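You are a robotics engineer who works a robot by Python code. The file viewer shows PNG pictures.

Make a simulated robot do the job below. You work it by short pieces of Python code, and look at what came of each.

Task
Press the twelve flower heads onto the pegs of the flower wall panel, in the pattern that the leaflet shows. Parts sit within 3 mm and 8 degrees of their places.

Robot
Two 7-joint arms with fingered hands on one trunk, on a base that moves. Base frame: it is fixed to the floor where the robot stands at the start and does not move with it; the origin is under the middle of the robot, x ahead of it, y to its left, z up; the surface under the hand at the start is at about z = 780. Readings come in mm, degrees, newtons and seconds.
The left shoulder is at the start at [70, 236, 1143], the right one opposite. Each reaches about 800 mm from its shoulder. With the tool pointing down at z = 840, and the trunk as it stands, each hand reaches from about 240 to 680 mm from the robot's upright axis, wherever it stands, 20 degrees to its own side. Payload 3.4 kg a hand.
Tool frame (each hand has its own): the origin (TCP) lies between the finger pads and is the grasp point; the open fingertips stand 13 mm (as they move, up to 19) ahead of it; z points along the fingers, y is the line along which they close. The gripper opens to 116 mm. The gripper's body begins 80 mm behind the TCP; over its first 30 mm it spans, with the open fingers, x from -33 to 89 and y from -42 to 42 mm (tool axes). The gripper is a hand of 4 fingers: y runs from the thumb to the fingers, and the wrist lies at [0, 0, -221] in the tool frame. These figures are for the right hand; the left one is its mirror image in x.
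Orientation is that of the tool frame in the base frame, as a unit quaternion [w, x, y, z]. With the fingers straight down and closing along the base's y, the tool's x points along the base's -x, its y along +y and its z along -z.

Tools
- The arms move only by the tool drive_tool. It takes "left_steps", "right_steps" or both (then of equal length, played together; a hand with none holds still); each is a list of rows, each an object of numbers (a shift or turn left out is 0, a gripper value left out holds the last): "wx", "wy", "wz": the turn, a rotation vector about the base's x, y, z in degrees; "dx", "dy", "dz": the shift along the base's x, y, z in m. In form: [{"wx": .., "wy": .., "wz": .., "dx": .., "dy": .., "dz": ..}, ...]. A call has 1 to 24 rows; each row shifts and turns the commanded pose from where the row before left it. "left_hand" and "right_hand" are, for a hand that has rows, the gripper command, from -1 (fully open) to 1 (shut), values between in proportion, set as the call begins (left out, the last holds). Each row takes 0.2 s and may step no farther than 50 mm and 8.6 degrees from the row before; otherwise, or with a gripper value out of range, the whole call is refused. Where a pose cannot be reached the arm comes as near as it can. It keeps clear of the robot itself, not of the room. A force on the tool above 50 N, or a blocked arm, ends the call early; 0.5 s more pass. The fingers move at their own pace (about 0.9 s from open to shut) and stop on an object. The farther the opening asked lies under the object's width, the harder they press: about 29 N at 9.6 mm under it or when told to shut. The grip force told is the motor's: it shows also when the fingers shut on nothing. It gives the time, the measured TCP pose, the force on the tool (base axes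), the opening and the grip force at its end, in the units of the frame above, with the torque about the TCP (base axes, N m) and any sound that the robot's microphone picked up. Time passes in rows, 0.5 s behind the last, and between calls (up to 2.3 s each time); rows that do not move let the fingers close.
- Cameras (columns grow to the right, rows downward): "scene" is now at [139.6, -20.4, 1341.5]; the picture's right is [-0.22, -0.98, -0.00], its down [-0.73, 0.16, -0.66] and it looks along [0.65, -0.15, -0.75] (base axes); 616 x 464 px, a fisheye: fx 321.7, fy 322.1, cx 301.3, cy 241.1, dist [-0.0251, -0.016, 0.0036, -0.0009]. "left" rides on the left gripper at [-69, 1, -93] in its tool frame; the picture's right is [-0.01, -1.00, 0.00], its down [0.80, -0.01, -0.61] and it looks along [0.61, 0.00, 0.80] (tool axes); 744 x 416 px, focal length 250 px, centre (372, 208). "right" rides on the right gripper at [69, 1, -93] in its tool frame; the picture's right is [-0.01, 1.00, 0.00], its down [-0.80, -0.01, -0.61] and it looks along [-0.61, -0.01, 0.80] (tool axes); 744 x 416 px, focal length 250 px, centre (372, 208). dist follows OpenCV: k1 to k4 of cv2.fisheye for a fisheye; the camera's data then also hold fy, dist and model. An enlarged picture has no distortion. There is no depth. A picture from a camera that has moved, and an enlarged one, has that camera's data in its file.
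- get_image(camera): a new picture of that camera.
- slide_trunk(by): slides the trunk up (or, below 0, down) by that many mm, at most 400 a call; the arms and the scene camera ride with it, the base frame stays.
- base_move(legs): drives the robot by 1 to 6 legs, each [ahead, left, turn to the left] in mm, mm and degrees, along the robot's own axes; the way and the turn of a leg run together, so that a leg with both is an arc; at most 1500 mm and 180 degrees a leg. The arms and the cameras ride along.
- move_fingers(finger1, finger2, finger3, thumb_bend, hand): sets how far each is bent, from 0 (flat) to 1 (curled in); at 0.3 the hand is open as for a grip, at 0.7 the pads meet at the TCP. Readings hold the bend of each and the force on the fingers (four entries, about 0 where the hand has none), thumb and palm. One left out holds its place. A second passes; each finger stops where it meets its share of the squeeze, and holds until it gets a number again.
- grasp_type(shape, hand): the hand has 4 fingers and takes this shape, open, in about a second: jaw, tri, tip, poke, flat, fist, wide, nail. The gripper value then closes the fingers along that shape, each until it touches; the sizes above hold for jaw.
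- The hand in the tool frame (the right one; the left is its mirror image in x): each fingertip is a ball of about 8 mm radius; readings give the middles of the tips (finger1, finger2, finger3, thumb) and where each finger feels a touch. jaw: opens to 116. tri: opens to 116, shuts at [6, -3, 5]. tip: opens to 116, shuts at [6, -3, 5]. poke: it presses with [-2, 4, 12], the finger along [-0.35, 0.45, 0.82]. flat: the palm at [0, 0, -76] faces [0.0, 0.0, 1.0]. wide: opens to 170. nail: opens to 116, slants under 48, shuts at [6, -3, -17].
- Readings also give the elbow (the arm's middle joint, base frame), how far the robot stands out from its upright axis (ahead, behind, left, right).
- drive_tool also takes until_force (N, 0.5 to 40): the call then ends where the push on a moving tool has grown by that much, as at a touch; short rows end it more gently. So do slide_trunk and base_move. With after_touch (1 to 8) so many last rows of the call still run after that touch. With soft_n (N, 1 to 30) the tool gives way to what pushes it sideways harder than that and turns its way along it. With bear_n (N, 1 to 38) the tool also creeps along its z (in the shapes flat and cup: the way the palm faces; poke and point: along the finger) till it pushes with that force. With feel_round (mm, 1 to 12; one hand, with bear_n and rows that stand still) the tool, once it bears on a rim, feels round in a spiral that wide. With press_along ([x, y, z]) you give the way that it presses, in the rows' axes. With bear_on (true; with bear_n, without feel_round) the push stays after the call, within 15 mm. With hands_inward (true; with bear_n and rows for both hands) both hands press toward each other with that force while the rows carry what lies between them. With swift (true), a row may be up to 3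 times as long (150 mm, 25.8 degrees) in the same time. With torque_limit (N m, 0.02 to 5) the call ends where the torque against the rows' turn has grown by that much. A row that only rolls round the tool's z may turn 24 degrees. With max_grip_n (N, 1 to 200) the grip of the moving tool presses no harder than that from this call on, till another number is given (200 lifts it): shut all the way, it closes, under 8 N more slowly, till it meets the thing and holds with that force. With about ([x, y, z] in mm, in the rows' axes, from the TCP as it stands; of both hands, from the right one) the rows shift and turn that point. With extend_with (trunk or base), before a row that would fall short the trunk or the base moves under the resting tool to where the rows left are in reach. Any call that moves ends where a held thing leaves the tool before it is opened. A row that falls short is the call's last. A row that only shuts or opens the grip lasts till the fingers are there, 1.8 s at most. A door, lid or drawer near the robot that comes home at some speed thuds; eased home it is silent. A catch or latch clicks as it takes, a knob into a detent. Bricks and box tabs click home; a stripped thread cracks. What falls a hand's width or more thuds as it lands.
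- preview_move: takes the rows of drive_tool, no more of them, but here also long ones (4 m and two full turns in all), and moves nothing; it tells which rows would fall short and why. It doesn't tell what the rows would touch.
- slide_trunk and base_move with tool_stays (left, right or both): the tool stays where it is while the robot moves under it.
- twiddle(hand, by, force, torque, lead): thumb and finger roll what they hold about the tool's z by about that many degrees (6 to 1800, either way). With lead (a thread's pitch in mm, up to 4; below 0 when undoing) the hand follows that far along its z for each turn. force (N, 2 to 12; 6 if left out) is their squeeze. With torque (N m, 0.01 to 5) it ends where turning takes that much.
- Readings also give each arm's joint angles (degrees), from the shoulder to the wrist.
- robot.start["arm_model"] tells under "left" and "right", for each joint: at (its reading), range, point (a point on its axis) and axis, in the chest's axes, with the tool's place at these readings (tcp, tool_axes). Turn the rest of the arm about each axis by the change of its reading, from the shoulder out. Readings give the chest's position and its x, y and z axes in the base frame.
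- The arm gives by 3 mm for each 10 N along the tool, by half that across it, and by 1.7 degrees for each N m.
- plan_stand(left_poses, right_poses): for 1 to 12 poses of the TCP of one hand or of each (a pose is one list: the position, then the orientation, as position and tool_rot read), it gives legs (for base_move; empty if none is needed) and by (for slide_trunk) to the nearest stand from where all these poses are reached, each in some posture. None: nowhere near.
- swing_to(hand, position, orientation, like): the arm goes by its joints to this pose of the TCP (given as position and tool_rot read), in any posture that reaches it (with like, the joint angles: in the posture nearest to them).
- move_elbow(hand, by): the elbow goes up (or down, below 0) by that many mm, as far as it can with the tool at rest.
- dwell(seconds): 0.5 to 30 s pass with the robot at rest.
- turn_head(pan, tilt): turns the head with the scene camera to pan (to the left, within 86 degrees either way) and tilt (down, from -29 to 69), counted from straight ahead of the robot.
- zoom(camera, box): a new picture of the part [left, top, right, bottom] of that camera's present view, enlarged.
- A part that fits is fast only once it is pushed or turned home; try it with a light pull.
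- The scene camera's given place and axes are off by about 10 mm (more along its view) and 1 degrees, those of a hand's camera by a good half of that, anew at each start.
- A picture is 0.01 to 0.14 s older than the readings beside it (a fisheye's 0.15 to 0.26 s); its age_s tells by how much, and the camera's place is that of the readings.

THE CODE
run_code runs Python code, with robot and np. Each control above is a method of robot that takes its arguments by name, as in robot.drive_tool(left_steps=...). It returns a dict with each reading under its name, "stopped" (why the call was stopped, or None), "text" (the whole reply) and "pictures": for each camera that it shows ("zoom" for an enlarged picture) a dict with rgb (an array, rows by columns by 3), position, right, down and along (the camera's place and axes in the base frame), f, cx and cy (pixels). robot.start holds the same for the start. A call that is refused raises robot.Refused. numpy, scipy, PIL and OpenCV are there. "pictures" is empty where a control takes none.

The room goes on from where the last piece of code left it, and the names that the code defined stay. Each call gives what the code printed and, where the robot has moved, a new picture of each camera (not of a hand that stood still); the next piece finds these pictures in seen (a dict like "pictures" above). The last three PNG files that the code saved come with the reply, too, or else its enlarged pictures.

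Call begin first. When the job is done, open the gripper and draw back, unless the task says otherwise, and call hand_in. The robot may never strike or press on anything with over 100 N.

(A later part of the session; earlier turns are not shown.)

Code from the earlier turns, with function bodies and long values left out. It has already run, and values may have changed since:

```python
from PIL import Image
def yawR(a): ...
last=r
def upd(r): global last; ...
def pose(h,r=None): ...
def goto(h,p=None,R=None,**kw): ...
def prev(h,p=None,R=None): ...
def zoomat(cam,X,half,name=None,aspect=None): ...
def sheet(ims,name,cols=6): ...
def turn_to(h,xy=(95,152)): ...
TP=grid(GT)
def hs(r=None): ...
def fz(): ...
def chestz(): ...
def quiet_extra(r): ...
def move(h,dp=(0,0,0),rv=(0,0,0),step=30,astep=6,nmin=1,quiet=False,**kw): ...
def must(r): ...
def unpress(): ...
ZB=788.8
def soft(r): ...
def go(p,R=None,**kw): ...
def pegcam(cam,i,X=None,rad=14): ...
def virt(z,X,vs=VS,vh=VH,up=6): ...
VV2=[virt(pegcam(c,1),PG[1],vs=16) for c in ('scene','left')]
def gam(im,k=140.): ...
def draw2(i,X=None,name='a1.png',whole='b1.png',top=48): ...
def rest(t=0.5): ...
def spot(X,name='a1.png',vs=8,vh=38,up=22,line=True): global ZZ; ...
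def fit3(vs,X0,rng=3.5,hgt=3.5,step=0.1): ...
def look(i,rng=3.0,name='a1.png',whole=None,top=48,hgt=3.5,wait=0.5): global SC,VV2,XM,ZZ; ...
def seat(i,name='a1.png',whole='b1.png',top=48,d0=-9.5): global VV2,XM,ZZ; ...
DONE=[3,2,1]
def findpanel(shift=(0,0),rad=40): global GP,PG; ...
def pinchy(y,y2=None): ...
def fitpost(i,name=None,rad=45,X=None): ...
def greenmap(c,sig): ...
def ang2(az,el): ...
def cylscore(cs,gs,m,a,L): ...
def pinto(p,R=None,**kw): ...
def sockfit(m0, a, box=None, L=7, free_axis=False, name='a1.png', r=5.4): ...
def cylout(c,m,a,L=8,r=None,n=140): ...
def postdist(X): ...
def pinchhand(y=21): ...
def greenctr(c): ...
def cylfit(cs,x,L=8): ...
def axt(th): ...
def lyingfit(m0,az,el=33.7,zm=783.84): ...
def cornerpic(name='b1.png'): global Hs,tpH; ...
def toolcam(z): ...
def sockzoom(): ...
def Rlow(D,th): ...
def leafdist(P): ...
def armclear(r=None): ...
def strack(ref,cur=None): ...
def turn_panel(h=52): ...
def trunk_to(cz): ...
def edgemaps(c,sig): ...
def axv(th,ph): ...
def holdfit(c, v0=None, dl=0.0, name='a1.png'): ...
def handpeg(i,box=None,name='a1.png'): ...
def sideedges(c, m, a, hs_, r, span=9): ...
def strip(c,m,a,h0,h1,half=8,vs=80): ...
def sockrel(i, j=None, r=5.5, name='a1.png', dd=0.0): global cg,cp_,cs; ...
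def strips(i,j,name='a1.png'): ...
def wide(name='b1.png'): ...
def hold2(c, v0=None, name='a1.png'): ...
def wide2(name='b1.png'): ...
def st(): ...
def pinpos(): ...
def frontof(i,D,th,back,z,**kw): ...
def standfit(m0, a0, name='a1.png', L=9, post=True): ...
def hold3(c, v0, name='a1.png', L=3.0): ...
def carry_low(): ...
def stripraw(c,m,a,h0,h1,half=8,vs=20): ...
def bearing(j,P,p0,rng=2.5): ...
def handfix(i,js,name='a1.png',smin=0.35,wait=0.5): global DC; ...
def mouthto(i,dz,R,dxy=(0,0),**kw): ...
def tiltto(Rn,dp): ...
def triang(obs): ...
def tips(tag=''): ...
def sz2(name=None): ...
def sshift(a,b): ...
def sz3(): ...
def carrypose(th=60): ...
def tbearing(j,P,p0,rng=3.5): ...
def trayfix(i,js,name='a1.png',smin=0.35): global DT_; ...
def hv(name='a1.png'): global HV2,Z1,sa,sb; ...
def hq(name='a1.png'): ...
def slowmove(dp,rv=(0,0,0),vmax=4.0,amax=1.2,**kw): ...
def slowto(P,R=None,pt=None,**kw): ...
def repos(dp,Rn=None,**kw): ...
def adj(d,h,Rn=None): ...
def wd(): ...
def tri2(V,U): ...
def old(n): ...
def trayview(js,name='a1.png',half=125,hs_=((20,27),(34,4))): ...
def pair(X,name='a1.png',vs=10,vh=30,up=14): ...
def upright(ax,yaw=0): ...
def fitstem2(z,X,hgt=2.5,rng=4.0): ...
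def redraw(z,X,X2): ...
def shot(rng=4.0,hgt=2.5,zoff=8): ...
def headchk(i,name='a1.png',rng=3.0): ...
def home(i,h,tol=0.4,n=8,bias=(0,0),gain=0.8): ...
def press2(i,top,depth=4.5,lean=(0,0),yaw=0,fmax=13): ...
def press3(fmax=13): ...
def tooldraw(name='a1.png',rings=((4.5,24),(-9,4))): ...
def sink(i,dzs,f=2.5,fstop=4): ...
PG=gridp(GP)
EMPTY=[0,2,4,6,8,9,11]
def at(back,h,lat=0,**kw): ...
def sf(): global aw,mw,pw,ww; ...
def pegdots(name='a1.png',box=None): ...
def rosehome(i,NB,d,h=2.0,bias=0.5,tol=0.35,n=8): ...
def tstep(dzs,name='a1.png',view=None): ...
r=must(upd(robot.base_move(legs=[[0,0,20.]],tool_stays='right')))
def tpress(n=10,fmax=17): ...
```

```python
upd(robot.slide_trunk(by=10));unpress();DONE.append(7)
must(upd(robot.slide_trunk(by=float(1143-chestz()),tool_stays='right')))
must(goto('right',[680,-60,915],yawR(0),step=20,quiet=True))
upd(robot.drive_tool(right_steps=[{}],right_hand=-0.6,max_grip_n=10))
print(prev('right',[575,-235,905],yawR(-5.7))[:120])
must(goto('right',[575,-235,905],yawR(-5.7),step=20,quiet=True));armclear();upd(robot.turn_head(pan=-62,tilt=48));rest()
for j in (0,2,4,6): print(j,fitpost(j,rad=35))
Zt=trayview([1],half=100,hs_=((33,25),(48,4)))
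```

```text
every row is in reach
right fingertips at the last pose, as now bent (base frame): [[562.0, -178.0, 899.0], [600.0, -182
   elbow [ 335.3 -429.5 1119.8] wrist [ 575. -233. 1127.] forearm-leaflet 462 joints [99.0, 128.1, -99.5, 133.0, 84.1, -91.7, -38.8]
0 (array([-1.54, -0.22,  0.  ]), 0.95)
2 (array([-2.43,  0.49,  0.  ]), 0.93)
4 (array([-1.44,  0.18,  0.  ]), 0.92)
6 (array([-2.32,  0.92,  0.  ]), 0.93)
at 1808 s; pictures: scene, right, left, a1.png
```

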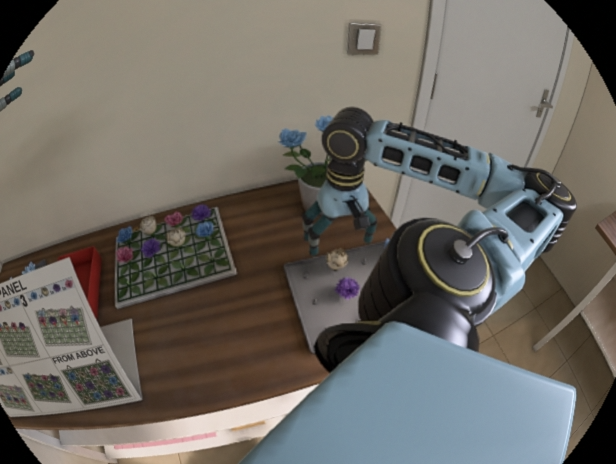

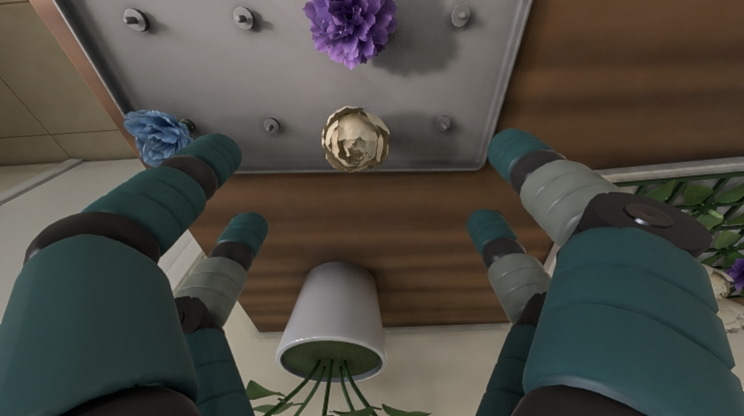

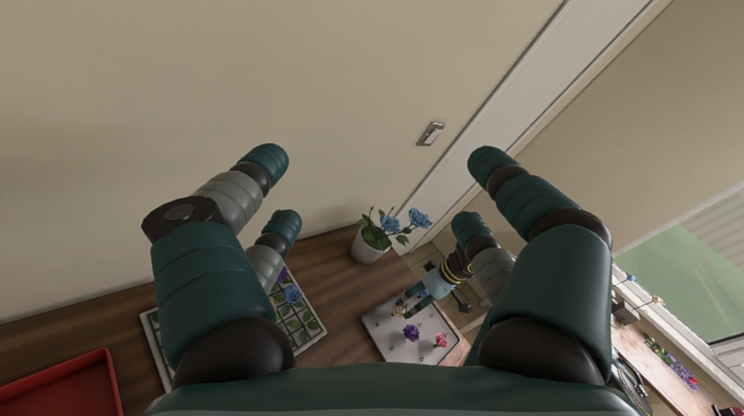

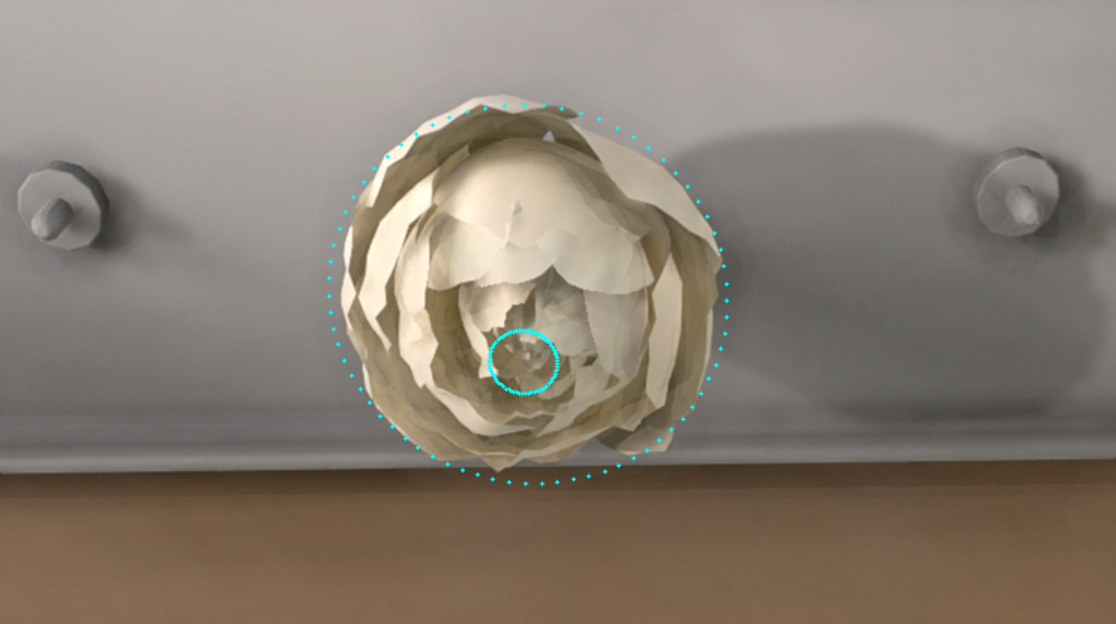

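```python
TOFF=np.array([-1.2,0.8]);R=yawR(-5.7);t=TP[1][:2]+TOFF
r=upd(robot.drive_tool(right_steps=[{}],right_hand=0.26,max_grip_n=8))
must(goto('right',[t[0],t[1],ZB+68],R,step=10,quiet=True));rest()
must(goto('right',[t[0],t[1],ZB+34.5+4.8],R,step=3,quiet=True,until_force=2.5));rest();hs();print(pose('right')[0]-np.r_[t,ZB+4.8])
for j in (0,2,4,6): print(j,fitpost(j,rad=35))
P0=tooldraw()
```

```text
w 43.8 g 0.1 ff [0.0, 0.0, 0.1, 0.0, 0.0, 0.1] tips [[19.1, 28.9, 3.2], [-18.7, 29.7, 3.5], [-18.5, -31.1, 3.7], [19.4, -29.8, 4.4]] touch None
[-1.   -1.83 35.5 ]
0 (array([-2.26, -0.68,  0.  ]), 0.29)
2 (array([-2.98,  1.14,  0.  ]), 0.29)
4 (array([-1.45, -0.26,  0.  ]), 0.2)
6 (array([-1.47,  1.89,  0.  ]), 0.06)
at 1815 s; pictures: scene, right, a1.png
```

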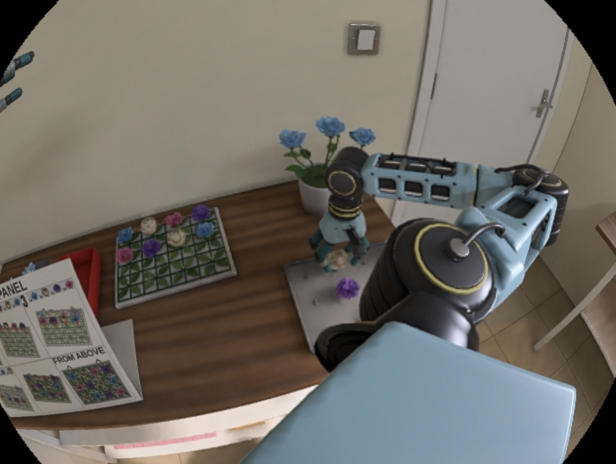

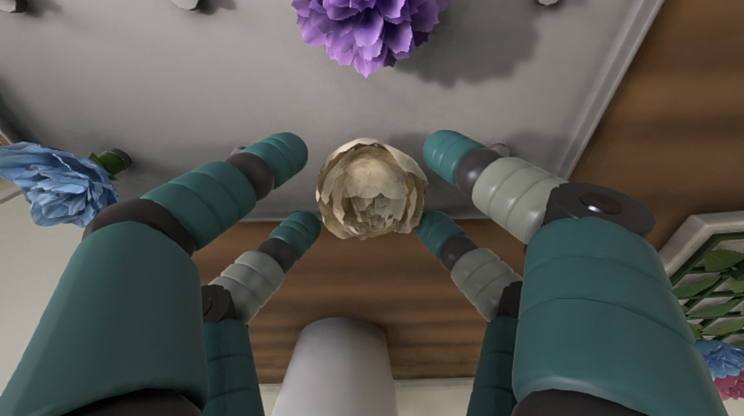

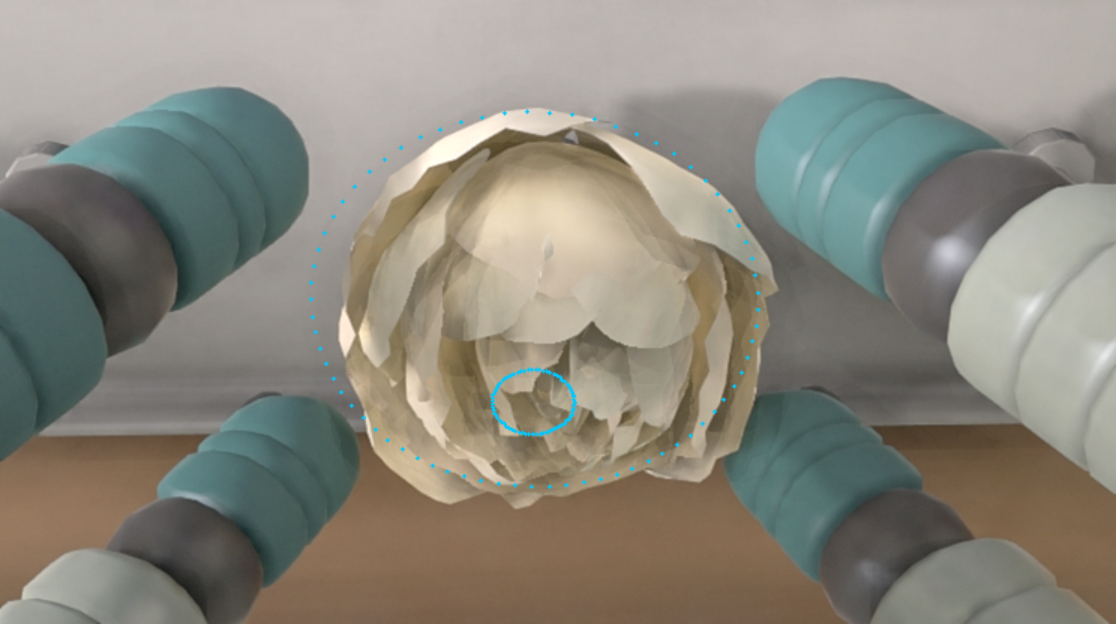

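```python
must(move('right',(0.6,1.6,0),quiet=True));rest();P0=fz()
r=upd(robot.drive_tool(right_steps=[{}]*6,right_hand=0.75,max_grip_n=8));hs();print(r['right_force'])
rest(1.0);P1=fz()
soft(move('right',(0,0,14),step=2,quiet=True));hs();print(last['right_force'])
soft(move('right',(0,0,45),step=8,quiet=True));rest();hs();P2=fz()
sheet([gam(P['rgb'],170.) for P in (P0,P1,P2)],'a1.png',2)
```

```text
w 29.2 g 8.1 ff [3.6, 6.5, 4.4, 0.0, 5.2, 0.0] tips [[19.3, 18.0, 3.4], [-18.4, 21.6, 4.2], [-19.1, -19.3, 3.8], [19.9, -20.4, 4.2]] touch [[13.4, 13.9, 3.3], [-16.1, 17.3, 1.3], [-14.3, -15.0, 2.8], [15.1, -17.3, 1.4]]
[-0.2, -1.1, -0.2]
w 29.8 g 7.6 ff [3.1, 6.8, 4.4, 0.0, 5.2, 0.0] tips [[19.3, 18.0, 3.4], [-18.4, 21.6, 4.2], [-19.1, -19.5, 3.2], [19.9, -20.4, 4.2]] touch [[13.9, 13.9, 2.8], [-16.4, 17.4, 2.9], [-15.2, -14.9, 2.0], [14.6, -17.2, 2.3]]
[-0.2, 0.7, 0.0]
w 30.3 g 8.1 ff [3.1, 7.5, 4.9, 0.0, 6.6, 0.1] tips [[19.8, 18.1, 4.2], [-18.4, 21.6, 4.2], [-18.6, -20.0, 3.7], [18.9, -21.2, 3.0]] touch [[14.6, 14.1, 3.0], [-16.1, 16.5, 2.5], [-15.1, -14.7, 3.0], [14.8, -17.1, 1.9]]
at 1823 s; pictures: scene, right, a1.png
```

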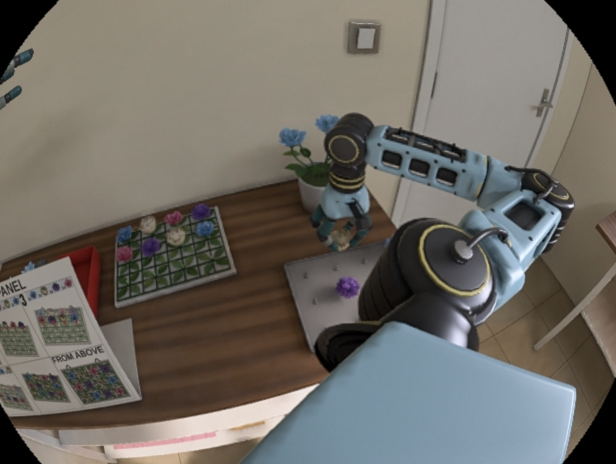

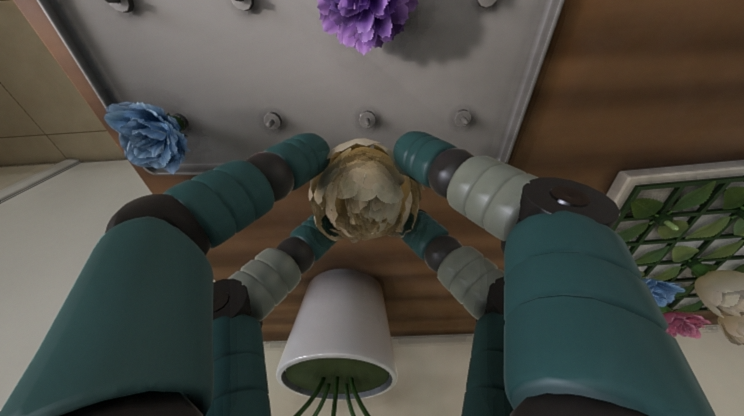

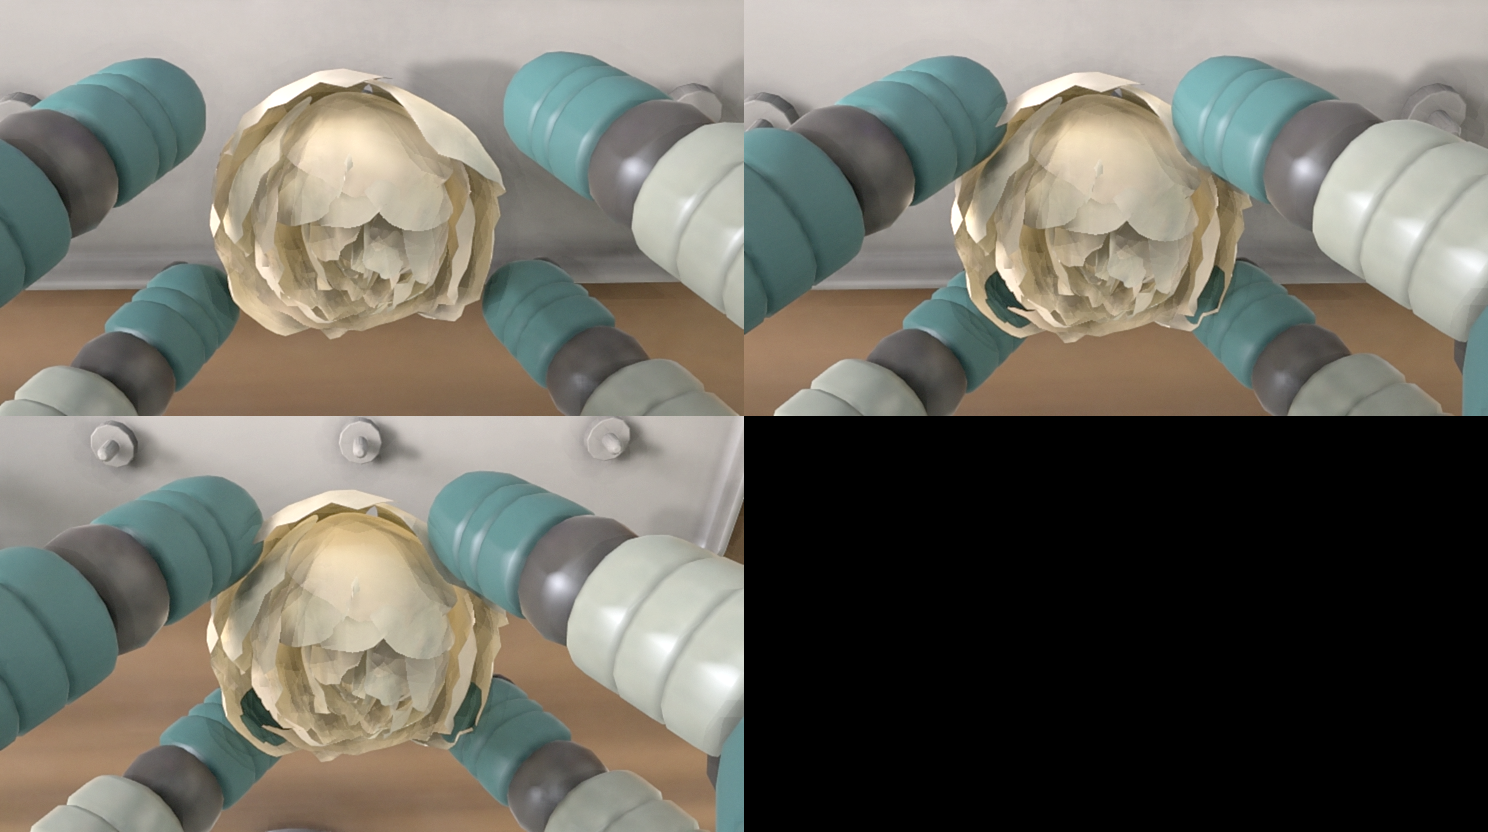

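```python
EMPTY.append(1);p,R=pose('right');go([p[0],p[1],925],step=10)
assert pose('left')[0][2]>1200
soft(turn_to(52,xy=(95,152)));hs();upd(robot.turn_head(pan=-54,tilt=34))
sb=np.array([-0.3,0.6,35.5]);ax=np.array([0,0,1.]);OFF=np.array([0,-1.2,-0.6])
go([690,100,905],yawR(0),step=20);armclear()
M=(PG[9]+PG[10])/2+[0,0,16]
R=upright(ax,0);go(M+OFF-R.apply(sb),R,step=8);trunk_to(965);armclear();rest()
g_=findpanel()
S1,im1=shot(rng=4,hgt=4)
Image.fromarray(im1).save('a1.png');hs()
```

```text
base [90.9, 154.5, 51.8] None ['right_touch: [[13.9, 13.7, 2.7], [-15.5, 17.4, 2.7], [-14.8, -14.6, 2.3], [15.1, -17.8, 2.0]]']
w 28.9 g 5.9 ff [2.0, 4.8, 3.1, 0.1, 4.1, 0.1] tips [[18.9, 19.5, 4.0], [-18.4, 21.6, 4.2], [-19.1, -20.0, 4.0], [19.2, -21.0, 4.0]] touch [[13.9, 13.7, 2.7], [-15.5, 17.4, 2.7], [-14.8, -14.6, 2.3], [15.1, -17.8, 2.0]]
   elbow [ 504.8 -142.9 1133.6] wrist [ 690.  102. 1126.] forearm-leaflet 180 joints [100.3, 106.2, -102.0, 112.1, 86.3, -88.9, -31.8]
chest 967.9 left [ 580.4  490.6 1157.1]
   elbow [ 530.6 -111.5  965.6] wrist [ 700.  114. 1086.] forearm-leaflet 161 joints [112.6, 97.1, -89.1, 104.2, 93.0, -113.1, -30.5]
panel [770.21 116.43 813.08  -0.83] moved [-0.78 -0.33  0.   -0.15] inliers 3 of 5 res 0.63
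bars off [-2.26 -0.96 -0.13] score 0.85 n 98
   scene shift [ 6.6 -0. ] n 2 of 2 sd [0.1 0.1]
score 0.91 err (right,up) [ 0.38 -1.56] pred [702.57 116.12 828.43] elev 37.2
w 29.1 g 7.3 ff [2.9, 7.3, 4.5, 0.1, 6.3, 0.0] tips [[19.2, 18.4, 2.7], [-18.8, 20.9, 3.2], [-19.1, -20.0, 4.0], [18.9, -20.8, 3.4]] touch [[14.3, 13.2, 1.8], [-15.7, 17.6, 2.9], [-15.1, -15.7, 2.5], [15.2, -15.4, 2.6]]
at 1836 s; pictures: scene, right, left, a1.png
```

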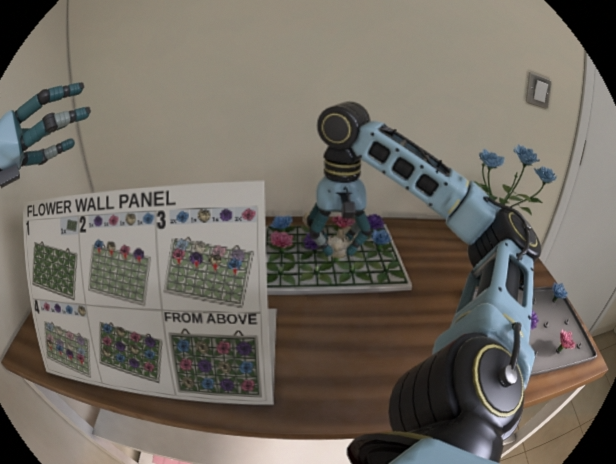

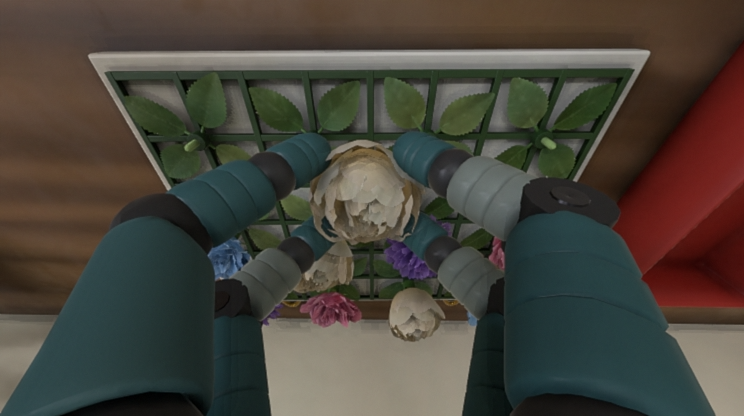

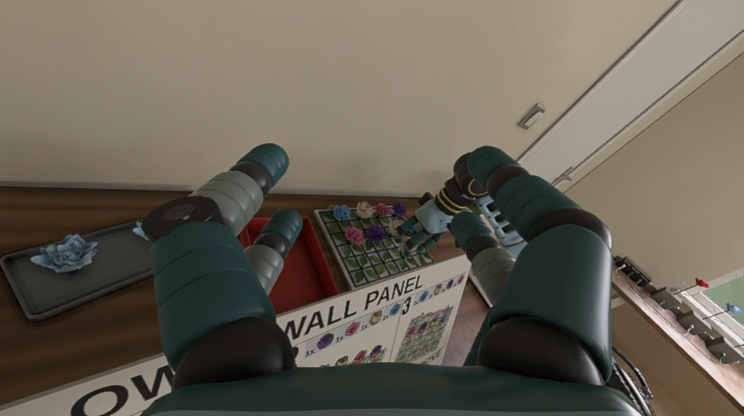

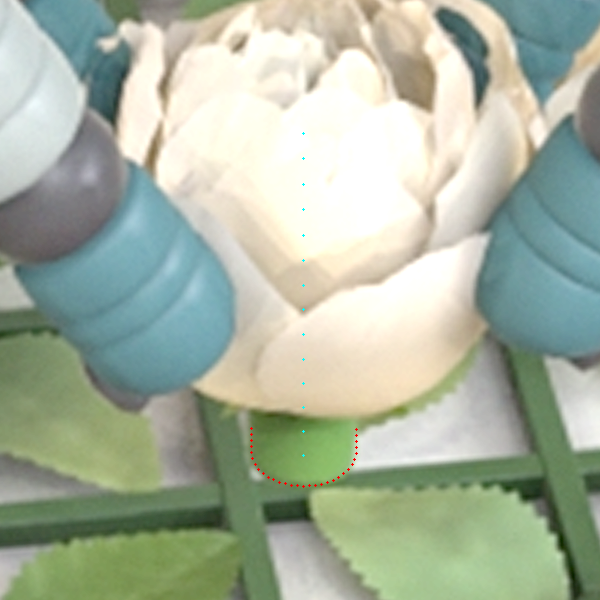

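```python
i=8
go(PG[9]+OFF+[0,25,14]-R.apply(sb),R,step=10);armclear()
go(PG[i]+OFF+[0,0,9]-R.apply(sb),R,step=8);armclear();rest()
d2=look(i,rng=4,name='a1.png',whole='b1.png');hs()
```

```text
elbow [556.4 -75.7 983.3] wrist [ 700.  178. 1083.] forearm-leaflet 123 joints [109.7, 87.2, -89.9, 101.0, 94.8, -109.3, -23.6]
   elbow [572.4 -43.8 990.5] wrist [ 703.  218. 1077.] forearm-leaflet 106 joints [107.5, 80.1, -90.1, 96.9, 95.1, -106.6, -20.7]
bars off [-3.93 -1.17 -0.63] score 0.63 n 67
   mouth rel tip [ 4.88 -3.29  7.29]
   scene shift [ 7.1 -0.4] n 2 of 2 sd [0.3 0.1]
   left shift [ 2.1 -1. ] n 2 of 2 sd [0.  0.3]
   fit scores [0.88 0.54] best alone [0.88, 0.54]
MOUTH [ 0.73 -3.49  6.89]
w 30.1 g 5.2 ff [1.2, 5.3, 3.0, 0.1, 4.5, 0.1] tips [[18.8, 18.6, 4.3], [-18.8, 20.9, 3.2], [-19.0, -20.4, 3.3], [19.2, -21.3, 4.2]] touch [[12.5, 13.5, 2.1], [-17.0, 17.0, 2.3], [-15.0, -15.2, 2.4], [15.0, -17.4, 2.6]]
at 1841 s; pictures: scene, right, a1.png, b1.png
```

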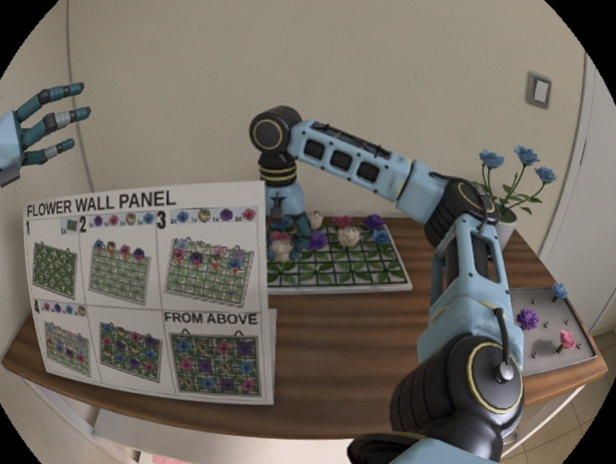

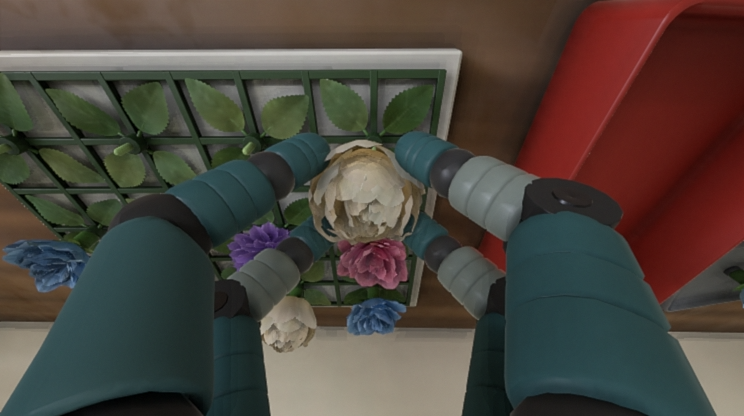

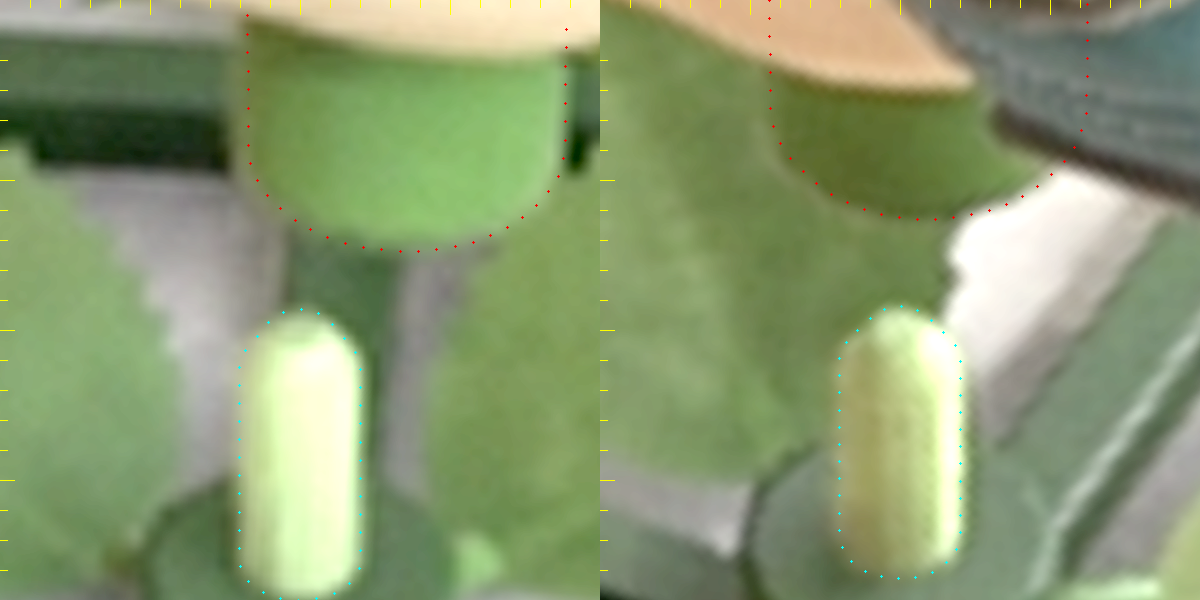

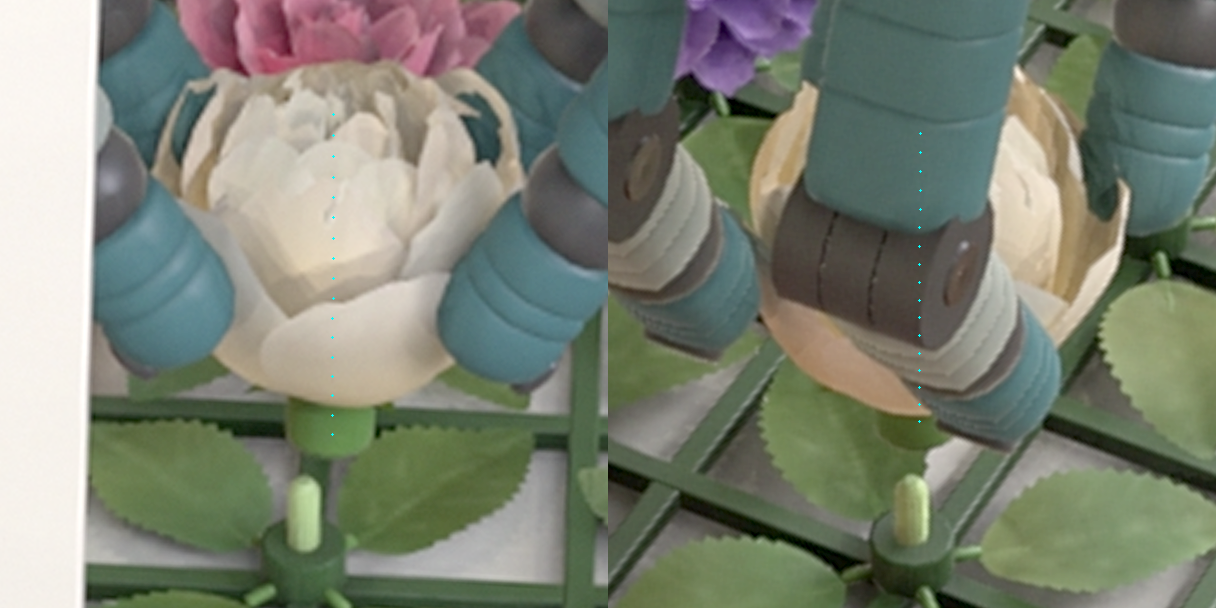

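```python
def look2(i,d,rng=2.5,name='a1.png',whole=None,hgt=3.5):
    global ZZ,VV2,XM,SC
    rest();ZZ=[pegcam(c,i) for c in ('scene','left')];VV2=[virt(z,PG[i]+[0,0,max(0,d[2]-3)],vs=16) for z in ZZ]
    XM,SC=fit3(VV2,PG[i]+np.array(d),rng=rng,hgt=hgt);print('MOUTH',(XM-PG[i]).round(2));draw2(i,XM,name,whole,50);return XM-PG[i]
def lookhome(i,d,h=2.8,tol=0.38,n=7,bias=(0,0)):
    for k in range(n):
        e=np.array([bias[0]-d[0],bias[1]-d[1],h-d[2]])
        if np.hypot(*e[:2])<tol and abs(e[2])<1.2:return d
        soft(slowmove(0.85*e,vmax=1.5));d=look2(i,d+0.85*e)
    print('not converged');return d
R8=upright(np.array([0.02,0,1.]),10);p,R=pose('right')
soft(slowmove(R.apply(sb)-R8.apply(sb)+[-d2[0],-d2[1],4.5-d2[2]],(R8*R.inv()).as_rotvec(degrees=True),vmax=2,amax=2));armclear()
d=look2(i,[0,0,4.5],rng=3)
d=lookhome(i,d);hs()
```

```text
elbow [572.3 -45.2 994.1] wrist [ 697.  221. 1076.] forearm-leaflet 100 joints [106.8, 80.1, -89.6, 98.4, 93.8, -105.8, -29.6]
   scene shift [ 7.1 -0.2] n 2 of 2 sd [0.3 0.1]
   left shift [ 1.9 -0.7] n 2 of 2 sd [0.2 0. ]
   fit scores [0.96 0.68] best alone [0.96, 0.68]
MOUTH [1.25 0.05 4.85]
   scene shift [6.8 0. ] n 2 of 2 sd [0.4  0.35]
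   left shift [ 2.1 -0.9] n 1 of 1 sd [0. 0.]
   fit scores [0.93 0.68] best alone [0.94, 0.68]
MOUTH [1.04 0.66 2.76]
   scene shift [7.1 0.1] n 2 of 2 sd [0.3 0.4]
   left shift [ 2.3 -0.7] n 1 of 1 sd [0. 0.]
   fit scores [0.94 0.72] best alone [0.94, 0.73]
MOUTH [ 0.46 -0.    2.84]
   scene shift [ 7.1 -0. ] n 2 of 2 sd [0.3 0.3]
   left shift [ 2.1 -0.7] n 1 of 1 sd [0. 0.]
   fit scores [0.91 0.71] best alone [0.92, 0.71]
MOUTH [-0.68  0.35  2.91]
   scene shift [ 7.1 -0. ] n 2 of 2 sd [0.3 0.3]
   left shift [ 2.1 -0.7] n 1 of 1 sd [0. 0.]
   fit scores [0.92 0.71] best alone [0.93, 0.72]
MOUTH [-0.85  0.4   3.12]
   scene shift [ 7. -0.] n 2 of 2 sd [0.2 0.3]
   left shift [ 2.1 -0.9] n 1 of 1 sd [0. 0.]
   fit scores [0.92 0.72] best alone [0.93, 0.72]
MOUTH [-0.63 -0.34  3.1 ]
   scene shift [7.1 0.1] n 2 of 2 sd [0.3  0.45]
   left shift [ 2.1 -0.9] n 1 of 1 sd [0. 0.]
   fit scores [0.95 0.74] best alone [0.96, 0.74]
MOUTH [1.36 0.05 2.24]
   scene shift [ 7.1 -0.2] n 2 of 2 sd [0.3 0.1]
   left shift [ 2.1 -0.9] n 1 of 1 sd [0. 0.]
   fit scores [0.92 0.7 ] best alone [0.93, 0.71]
MOUTH [-0.75  0.21  2.32]
not converged
w 29.4 g 5.9 ff [1.1, 4.8, 2.7, 0.0, 4.3, 0.0] tips [[19.4, 18.7, 3.7], [-18.8, 20.9, 3.2], [-19.5, -20.1, 4.2], [19.2, -21.3, 4.2]] touch [[14.8, 14.0, 2.1], [-16.2, 17.2, 1.9], [-14.7, -14.7, 2.7], [14.9, -16.6, 2.5]]
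at 1855 s; pictures: scene, right, a1.png
```

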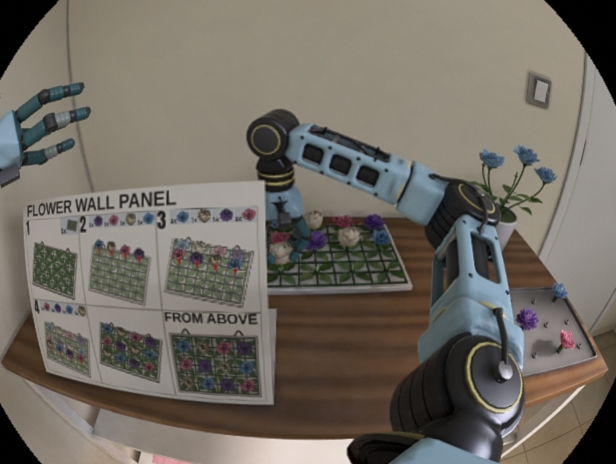

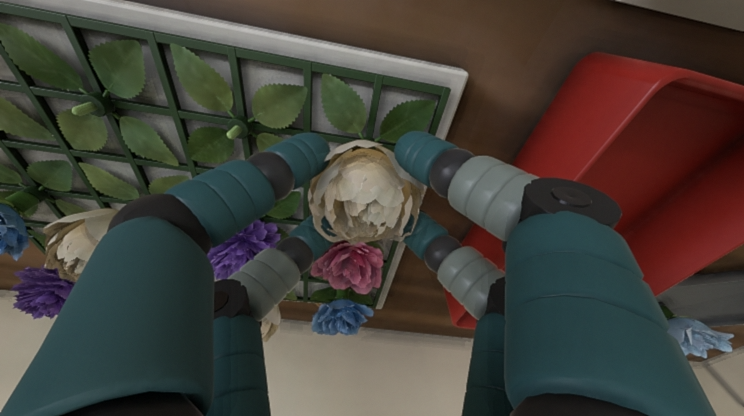

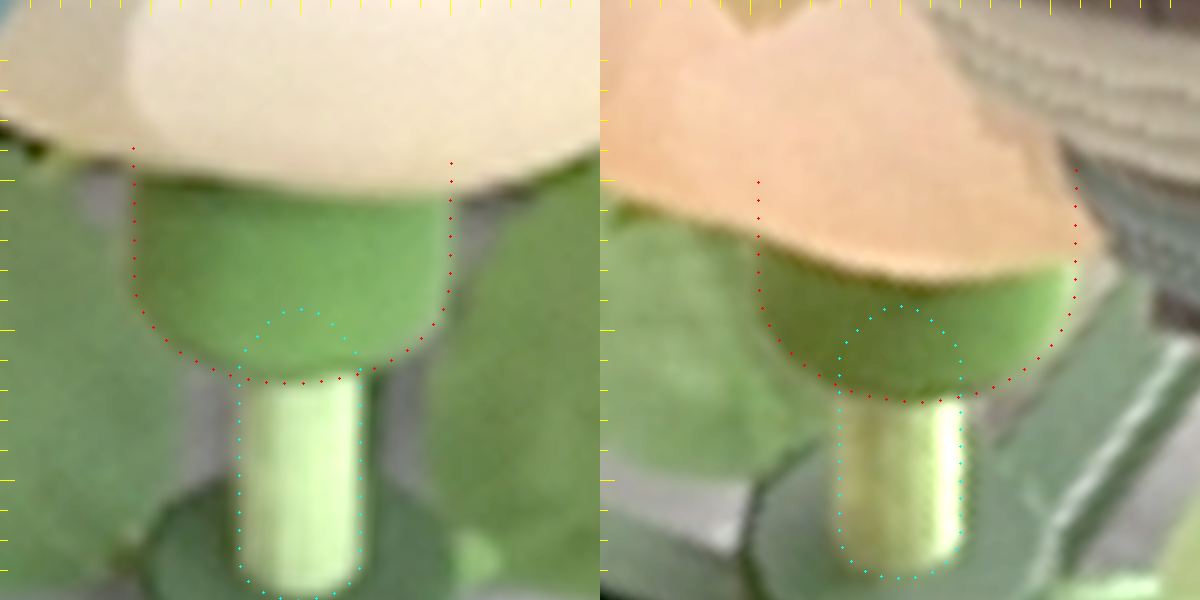

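```python
def lookhome(i,d,h=2.8,tol=0.45,n=10,bias=(0,0),gain=0.55):
    for k in range(n):
        e=np.array([bias[0]-d[0],bias[1]-d[1],h-d[2]])
        if np.hypot(*e[:2])<tol and abs(e[2])<1.4:return d,True
        soft(slowmove(gain*e,vmax=1.5));d=look2(i,d+gain*e)
    print('not converged');return d,False
d,ok=lookhome(i,d)
if ok:
    for dz in (-(d[2]-0.4),-2.8):
        r=upd(robot.slide_trunk(by=float(dz),until_force=2.5));print(r['stopped'],r['right_force']);d=look2(i,d+[0,0,dz],whole='b1.png',hgt=2.5);print(last['right_mean force'],last['right_finger forces'])
        if r['stopped'] or np.hypot(*d[:2])>0.9:break
```

```text
scene shift [ 7. -0.] n 2 of 2 sd [0.2 0.3]
   left shift [ 2.1 -0.7] n 1 of 1 sd [0. 0.]
   fit scores [0.92 0.72] best alone [0.92, 0.72]
MOUTH [-0.54 -0.31  3.58]
   scene shift [ 6.9 -0.1] n 2 of 2 sd [0.1 0.2]
   left shift [ 2.1 -0.7] n 1 of 1 sd [0. 0.]
   fit scores [0.92 0.71] best alone [0.92, 0.72]
MOUTH [ 0.01 -0.39  2.3 ]
None [0.5, -0.7, 0.4]
   scene shift [ 6.8 -0.1] n 1 of 1 sd [0. 0.]
   left shift [ 0.1 -0.5] n 1 of 1 sd [0. 0.]
   fit scores [0.88 0.73] best alone [0.89, 0.75]
MOUTH [ 0.26 -0.09  0.35]
[0.1, 0.39, -0.37] [1.1, 4.8, 2.7, 0.1, 4.3, 0.0]
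None [0.6, 0.0, 0.6]
   scene shift [ 7.2 -0.1] n 1 of 1 sd [0. 0.]
   left shift [-2.   0.6] n 1 of 1 sd [0. 0.]
   fit scores [0.87 0.74] best alone [0.88, 0.78]
MOUTH [ 0.36 -0.34 -2.2 ]
[0.76, 0.33, 1.46] [1.1, 4.8, 2.8, 0.0, 4.1, 0.0]
at 1861 s; pictures: scene, right, left, a1.png, b1.png
```

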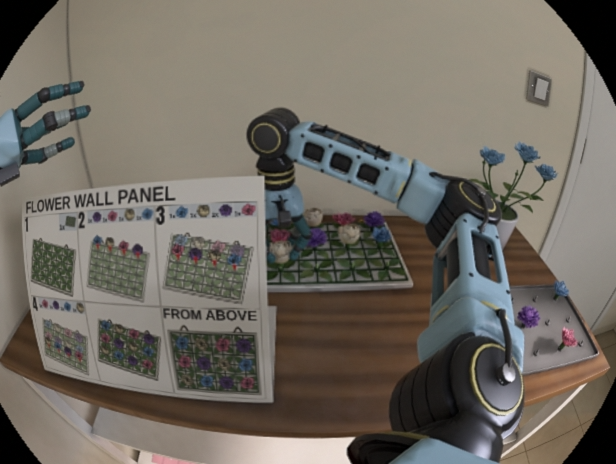

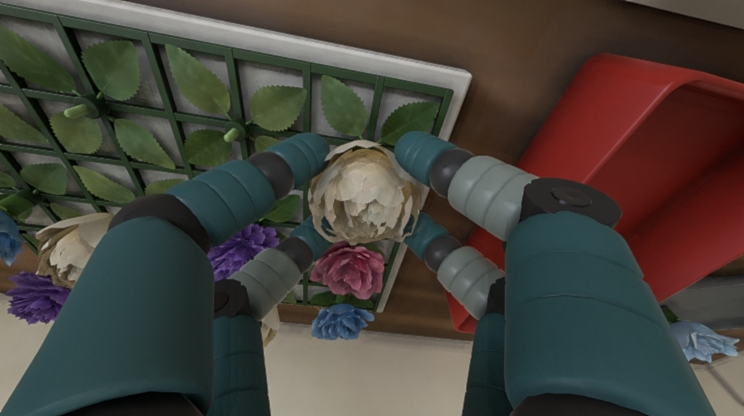

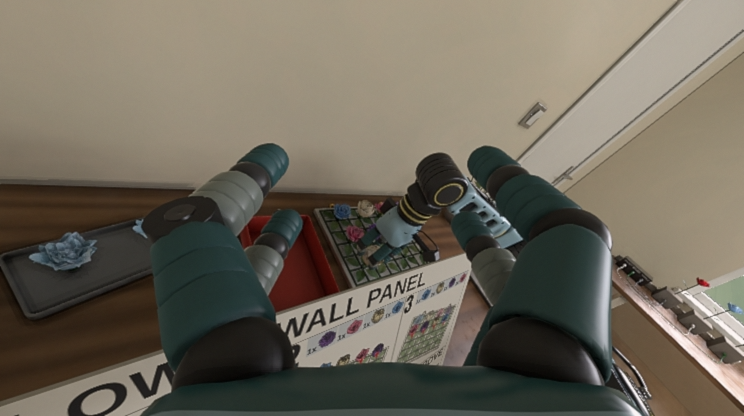

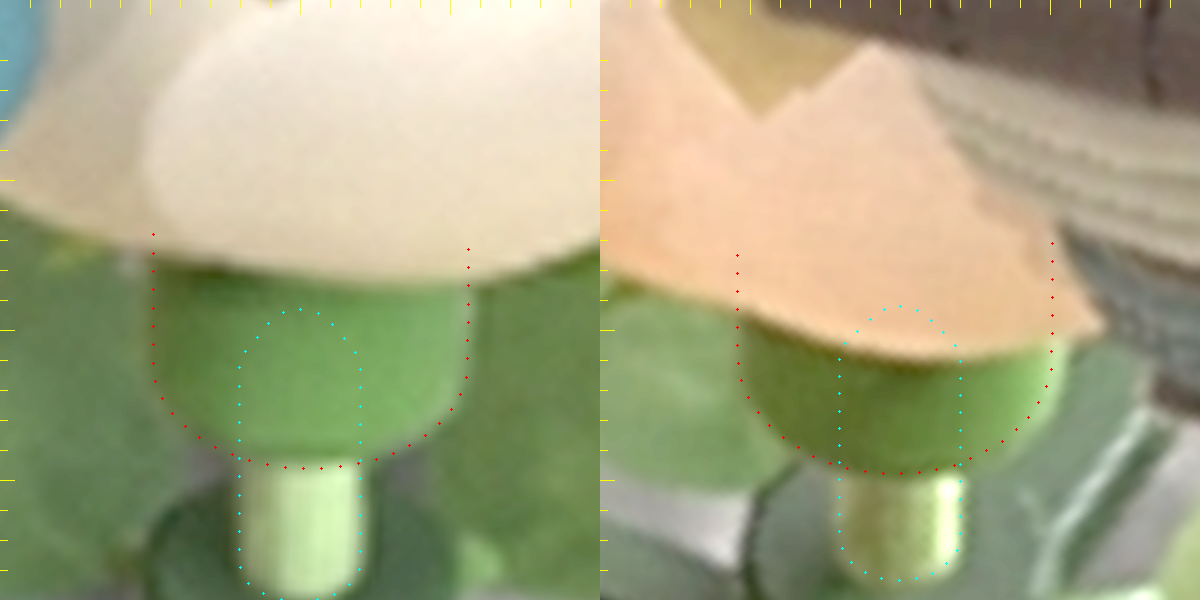

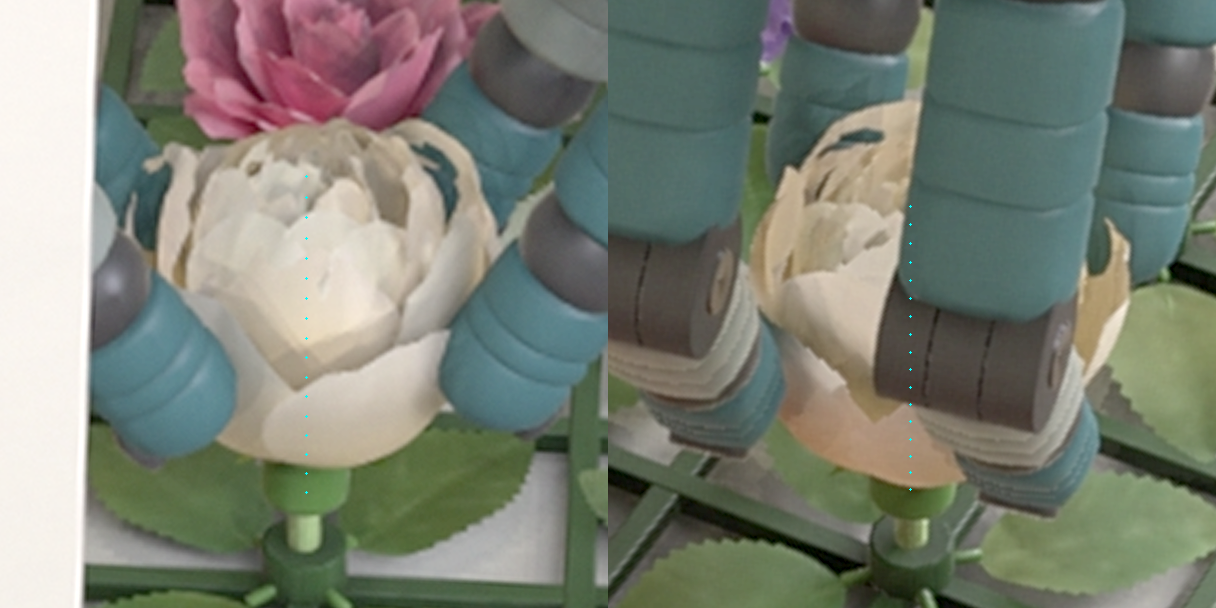

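```python
snap=False
for k in range(7):
    r=upd(robot.slide_trunk(by=-2.0));r2=rest();print(r2['right_mean force'],last['right_finger forces'],last['right_width'],quiet_extra(r))
    F=np.array(r2['right_mean force']);snap='snap' in r['text'] or 'snap' in r2['text']
    if snap or F[2]>7.5 or np.hypot(*F[:2])>2 or r['stopped']:break
d=look2(i,[0,0,-7.5],rng=3,whole='b1.png',hgt=2.5);hs()
```

```text
[0.2, 0.17, 1.8] [1.6, 5.5, 3.8, 0.1, 4.8, 0.0] 29.0 []
[1.02, -0.66, 3.74] [2.4, 6.9, 5.1, 0.0, 6.1, 0.1] 29.1 []
[0.37, -0.67, 5.2] [2.3, 6.6, 5.3, 0.0, 5.9, 0.0] 29.1 []
[0.4, -0.6, 4.74] [2.2, 7.0, 5.0, 0.1, 5.7, 0.0] 29.1 []
[0.75, -0.7, 4.69] [2.1, 5.7, 4.3, 0.0, 4.7, 0.0] 28.6 []
[0.71, -0.39, 3.45] [2.0, 5.4, 3.8, 0.0, 4.7, 0.0] 29.5 []
[0.67, 0.47, 3.86] [1.8, 5.0, 3.4, 0.0, 4.3, 0.1] 29.0 []
   scene shift [7.2 0.1] n 1 of 1 sd [0. 0.]
   left shift [-2.4 -0.7] n 1 of 1 sd [0. 0.]
   fit scores [0.92 0.78] best alone [0.93, 0.8]
MOUTH [ 0.15 -0.35 -6.1 ]
w 29.0 g 8.3 ff [1.7, 4.9, 3.3, 0.0, 4.4, 0.0] tips [[19.5, 16.3, 3.0], [-18.6, 18.4, 1.7], [-19.2, -16.8, 3.1], [18.1, -17.9, 2.1]] touch [[13.8, 11.1, 1.9], [-15.0, 13.9, 0.5], [-13.4, -14.3, 0.2], [14.3, -13.4, -0.5]]
at 1871 s; pictures: scene, right, left, a1.png, b1.png
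```

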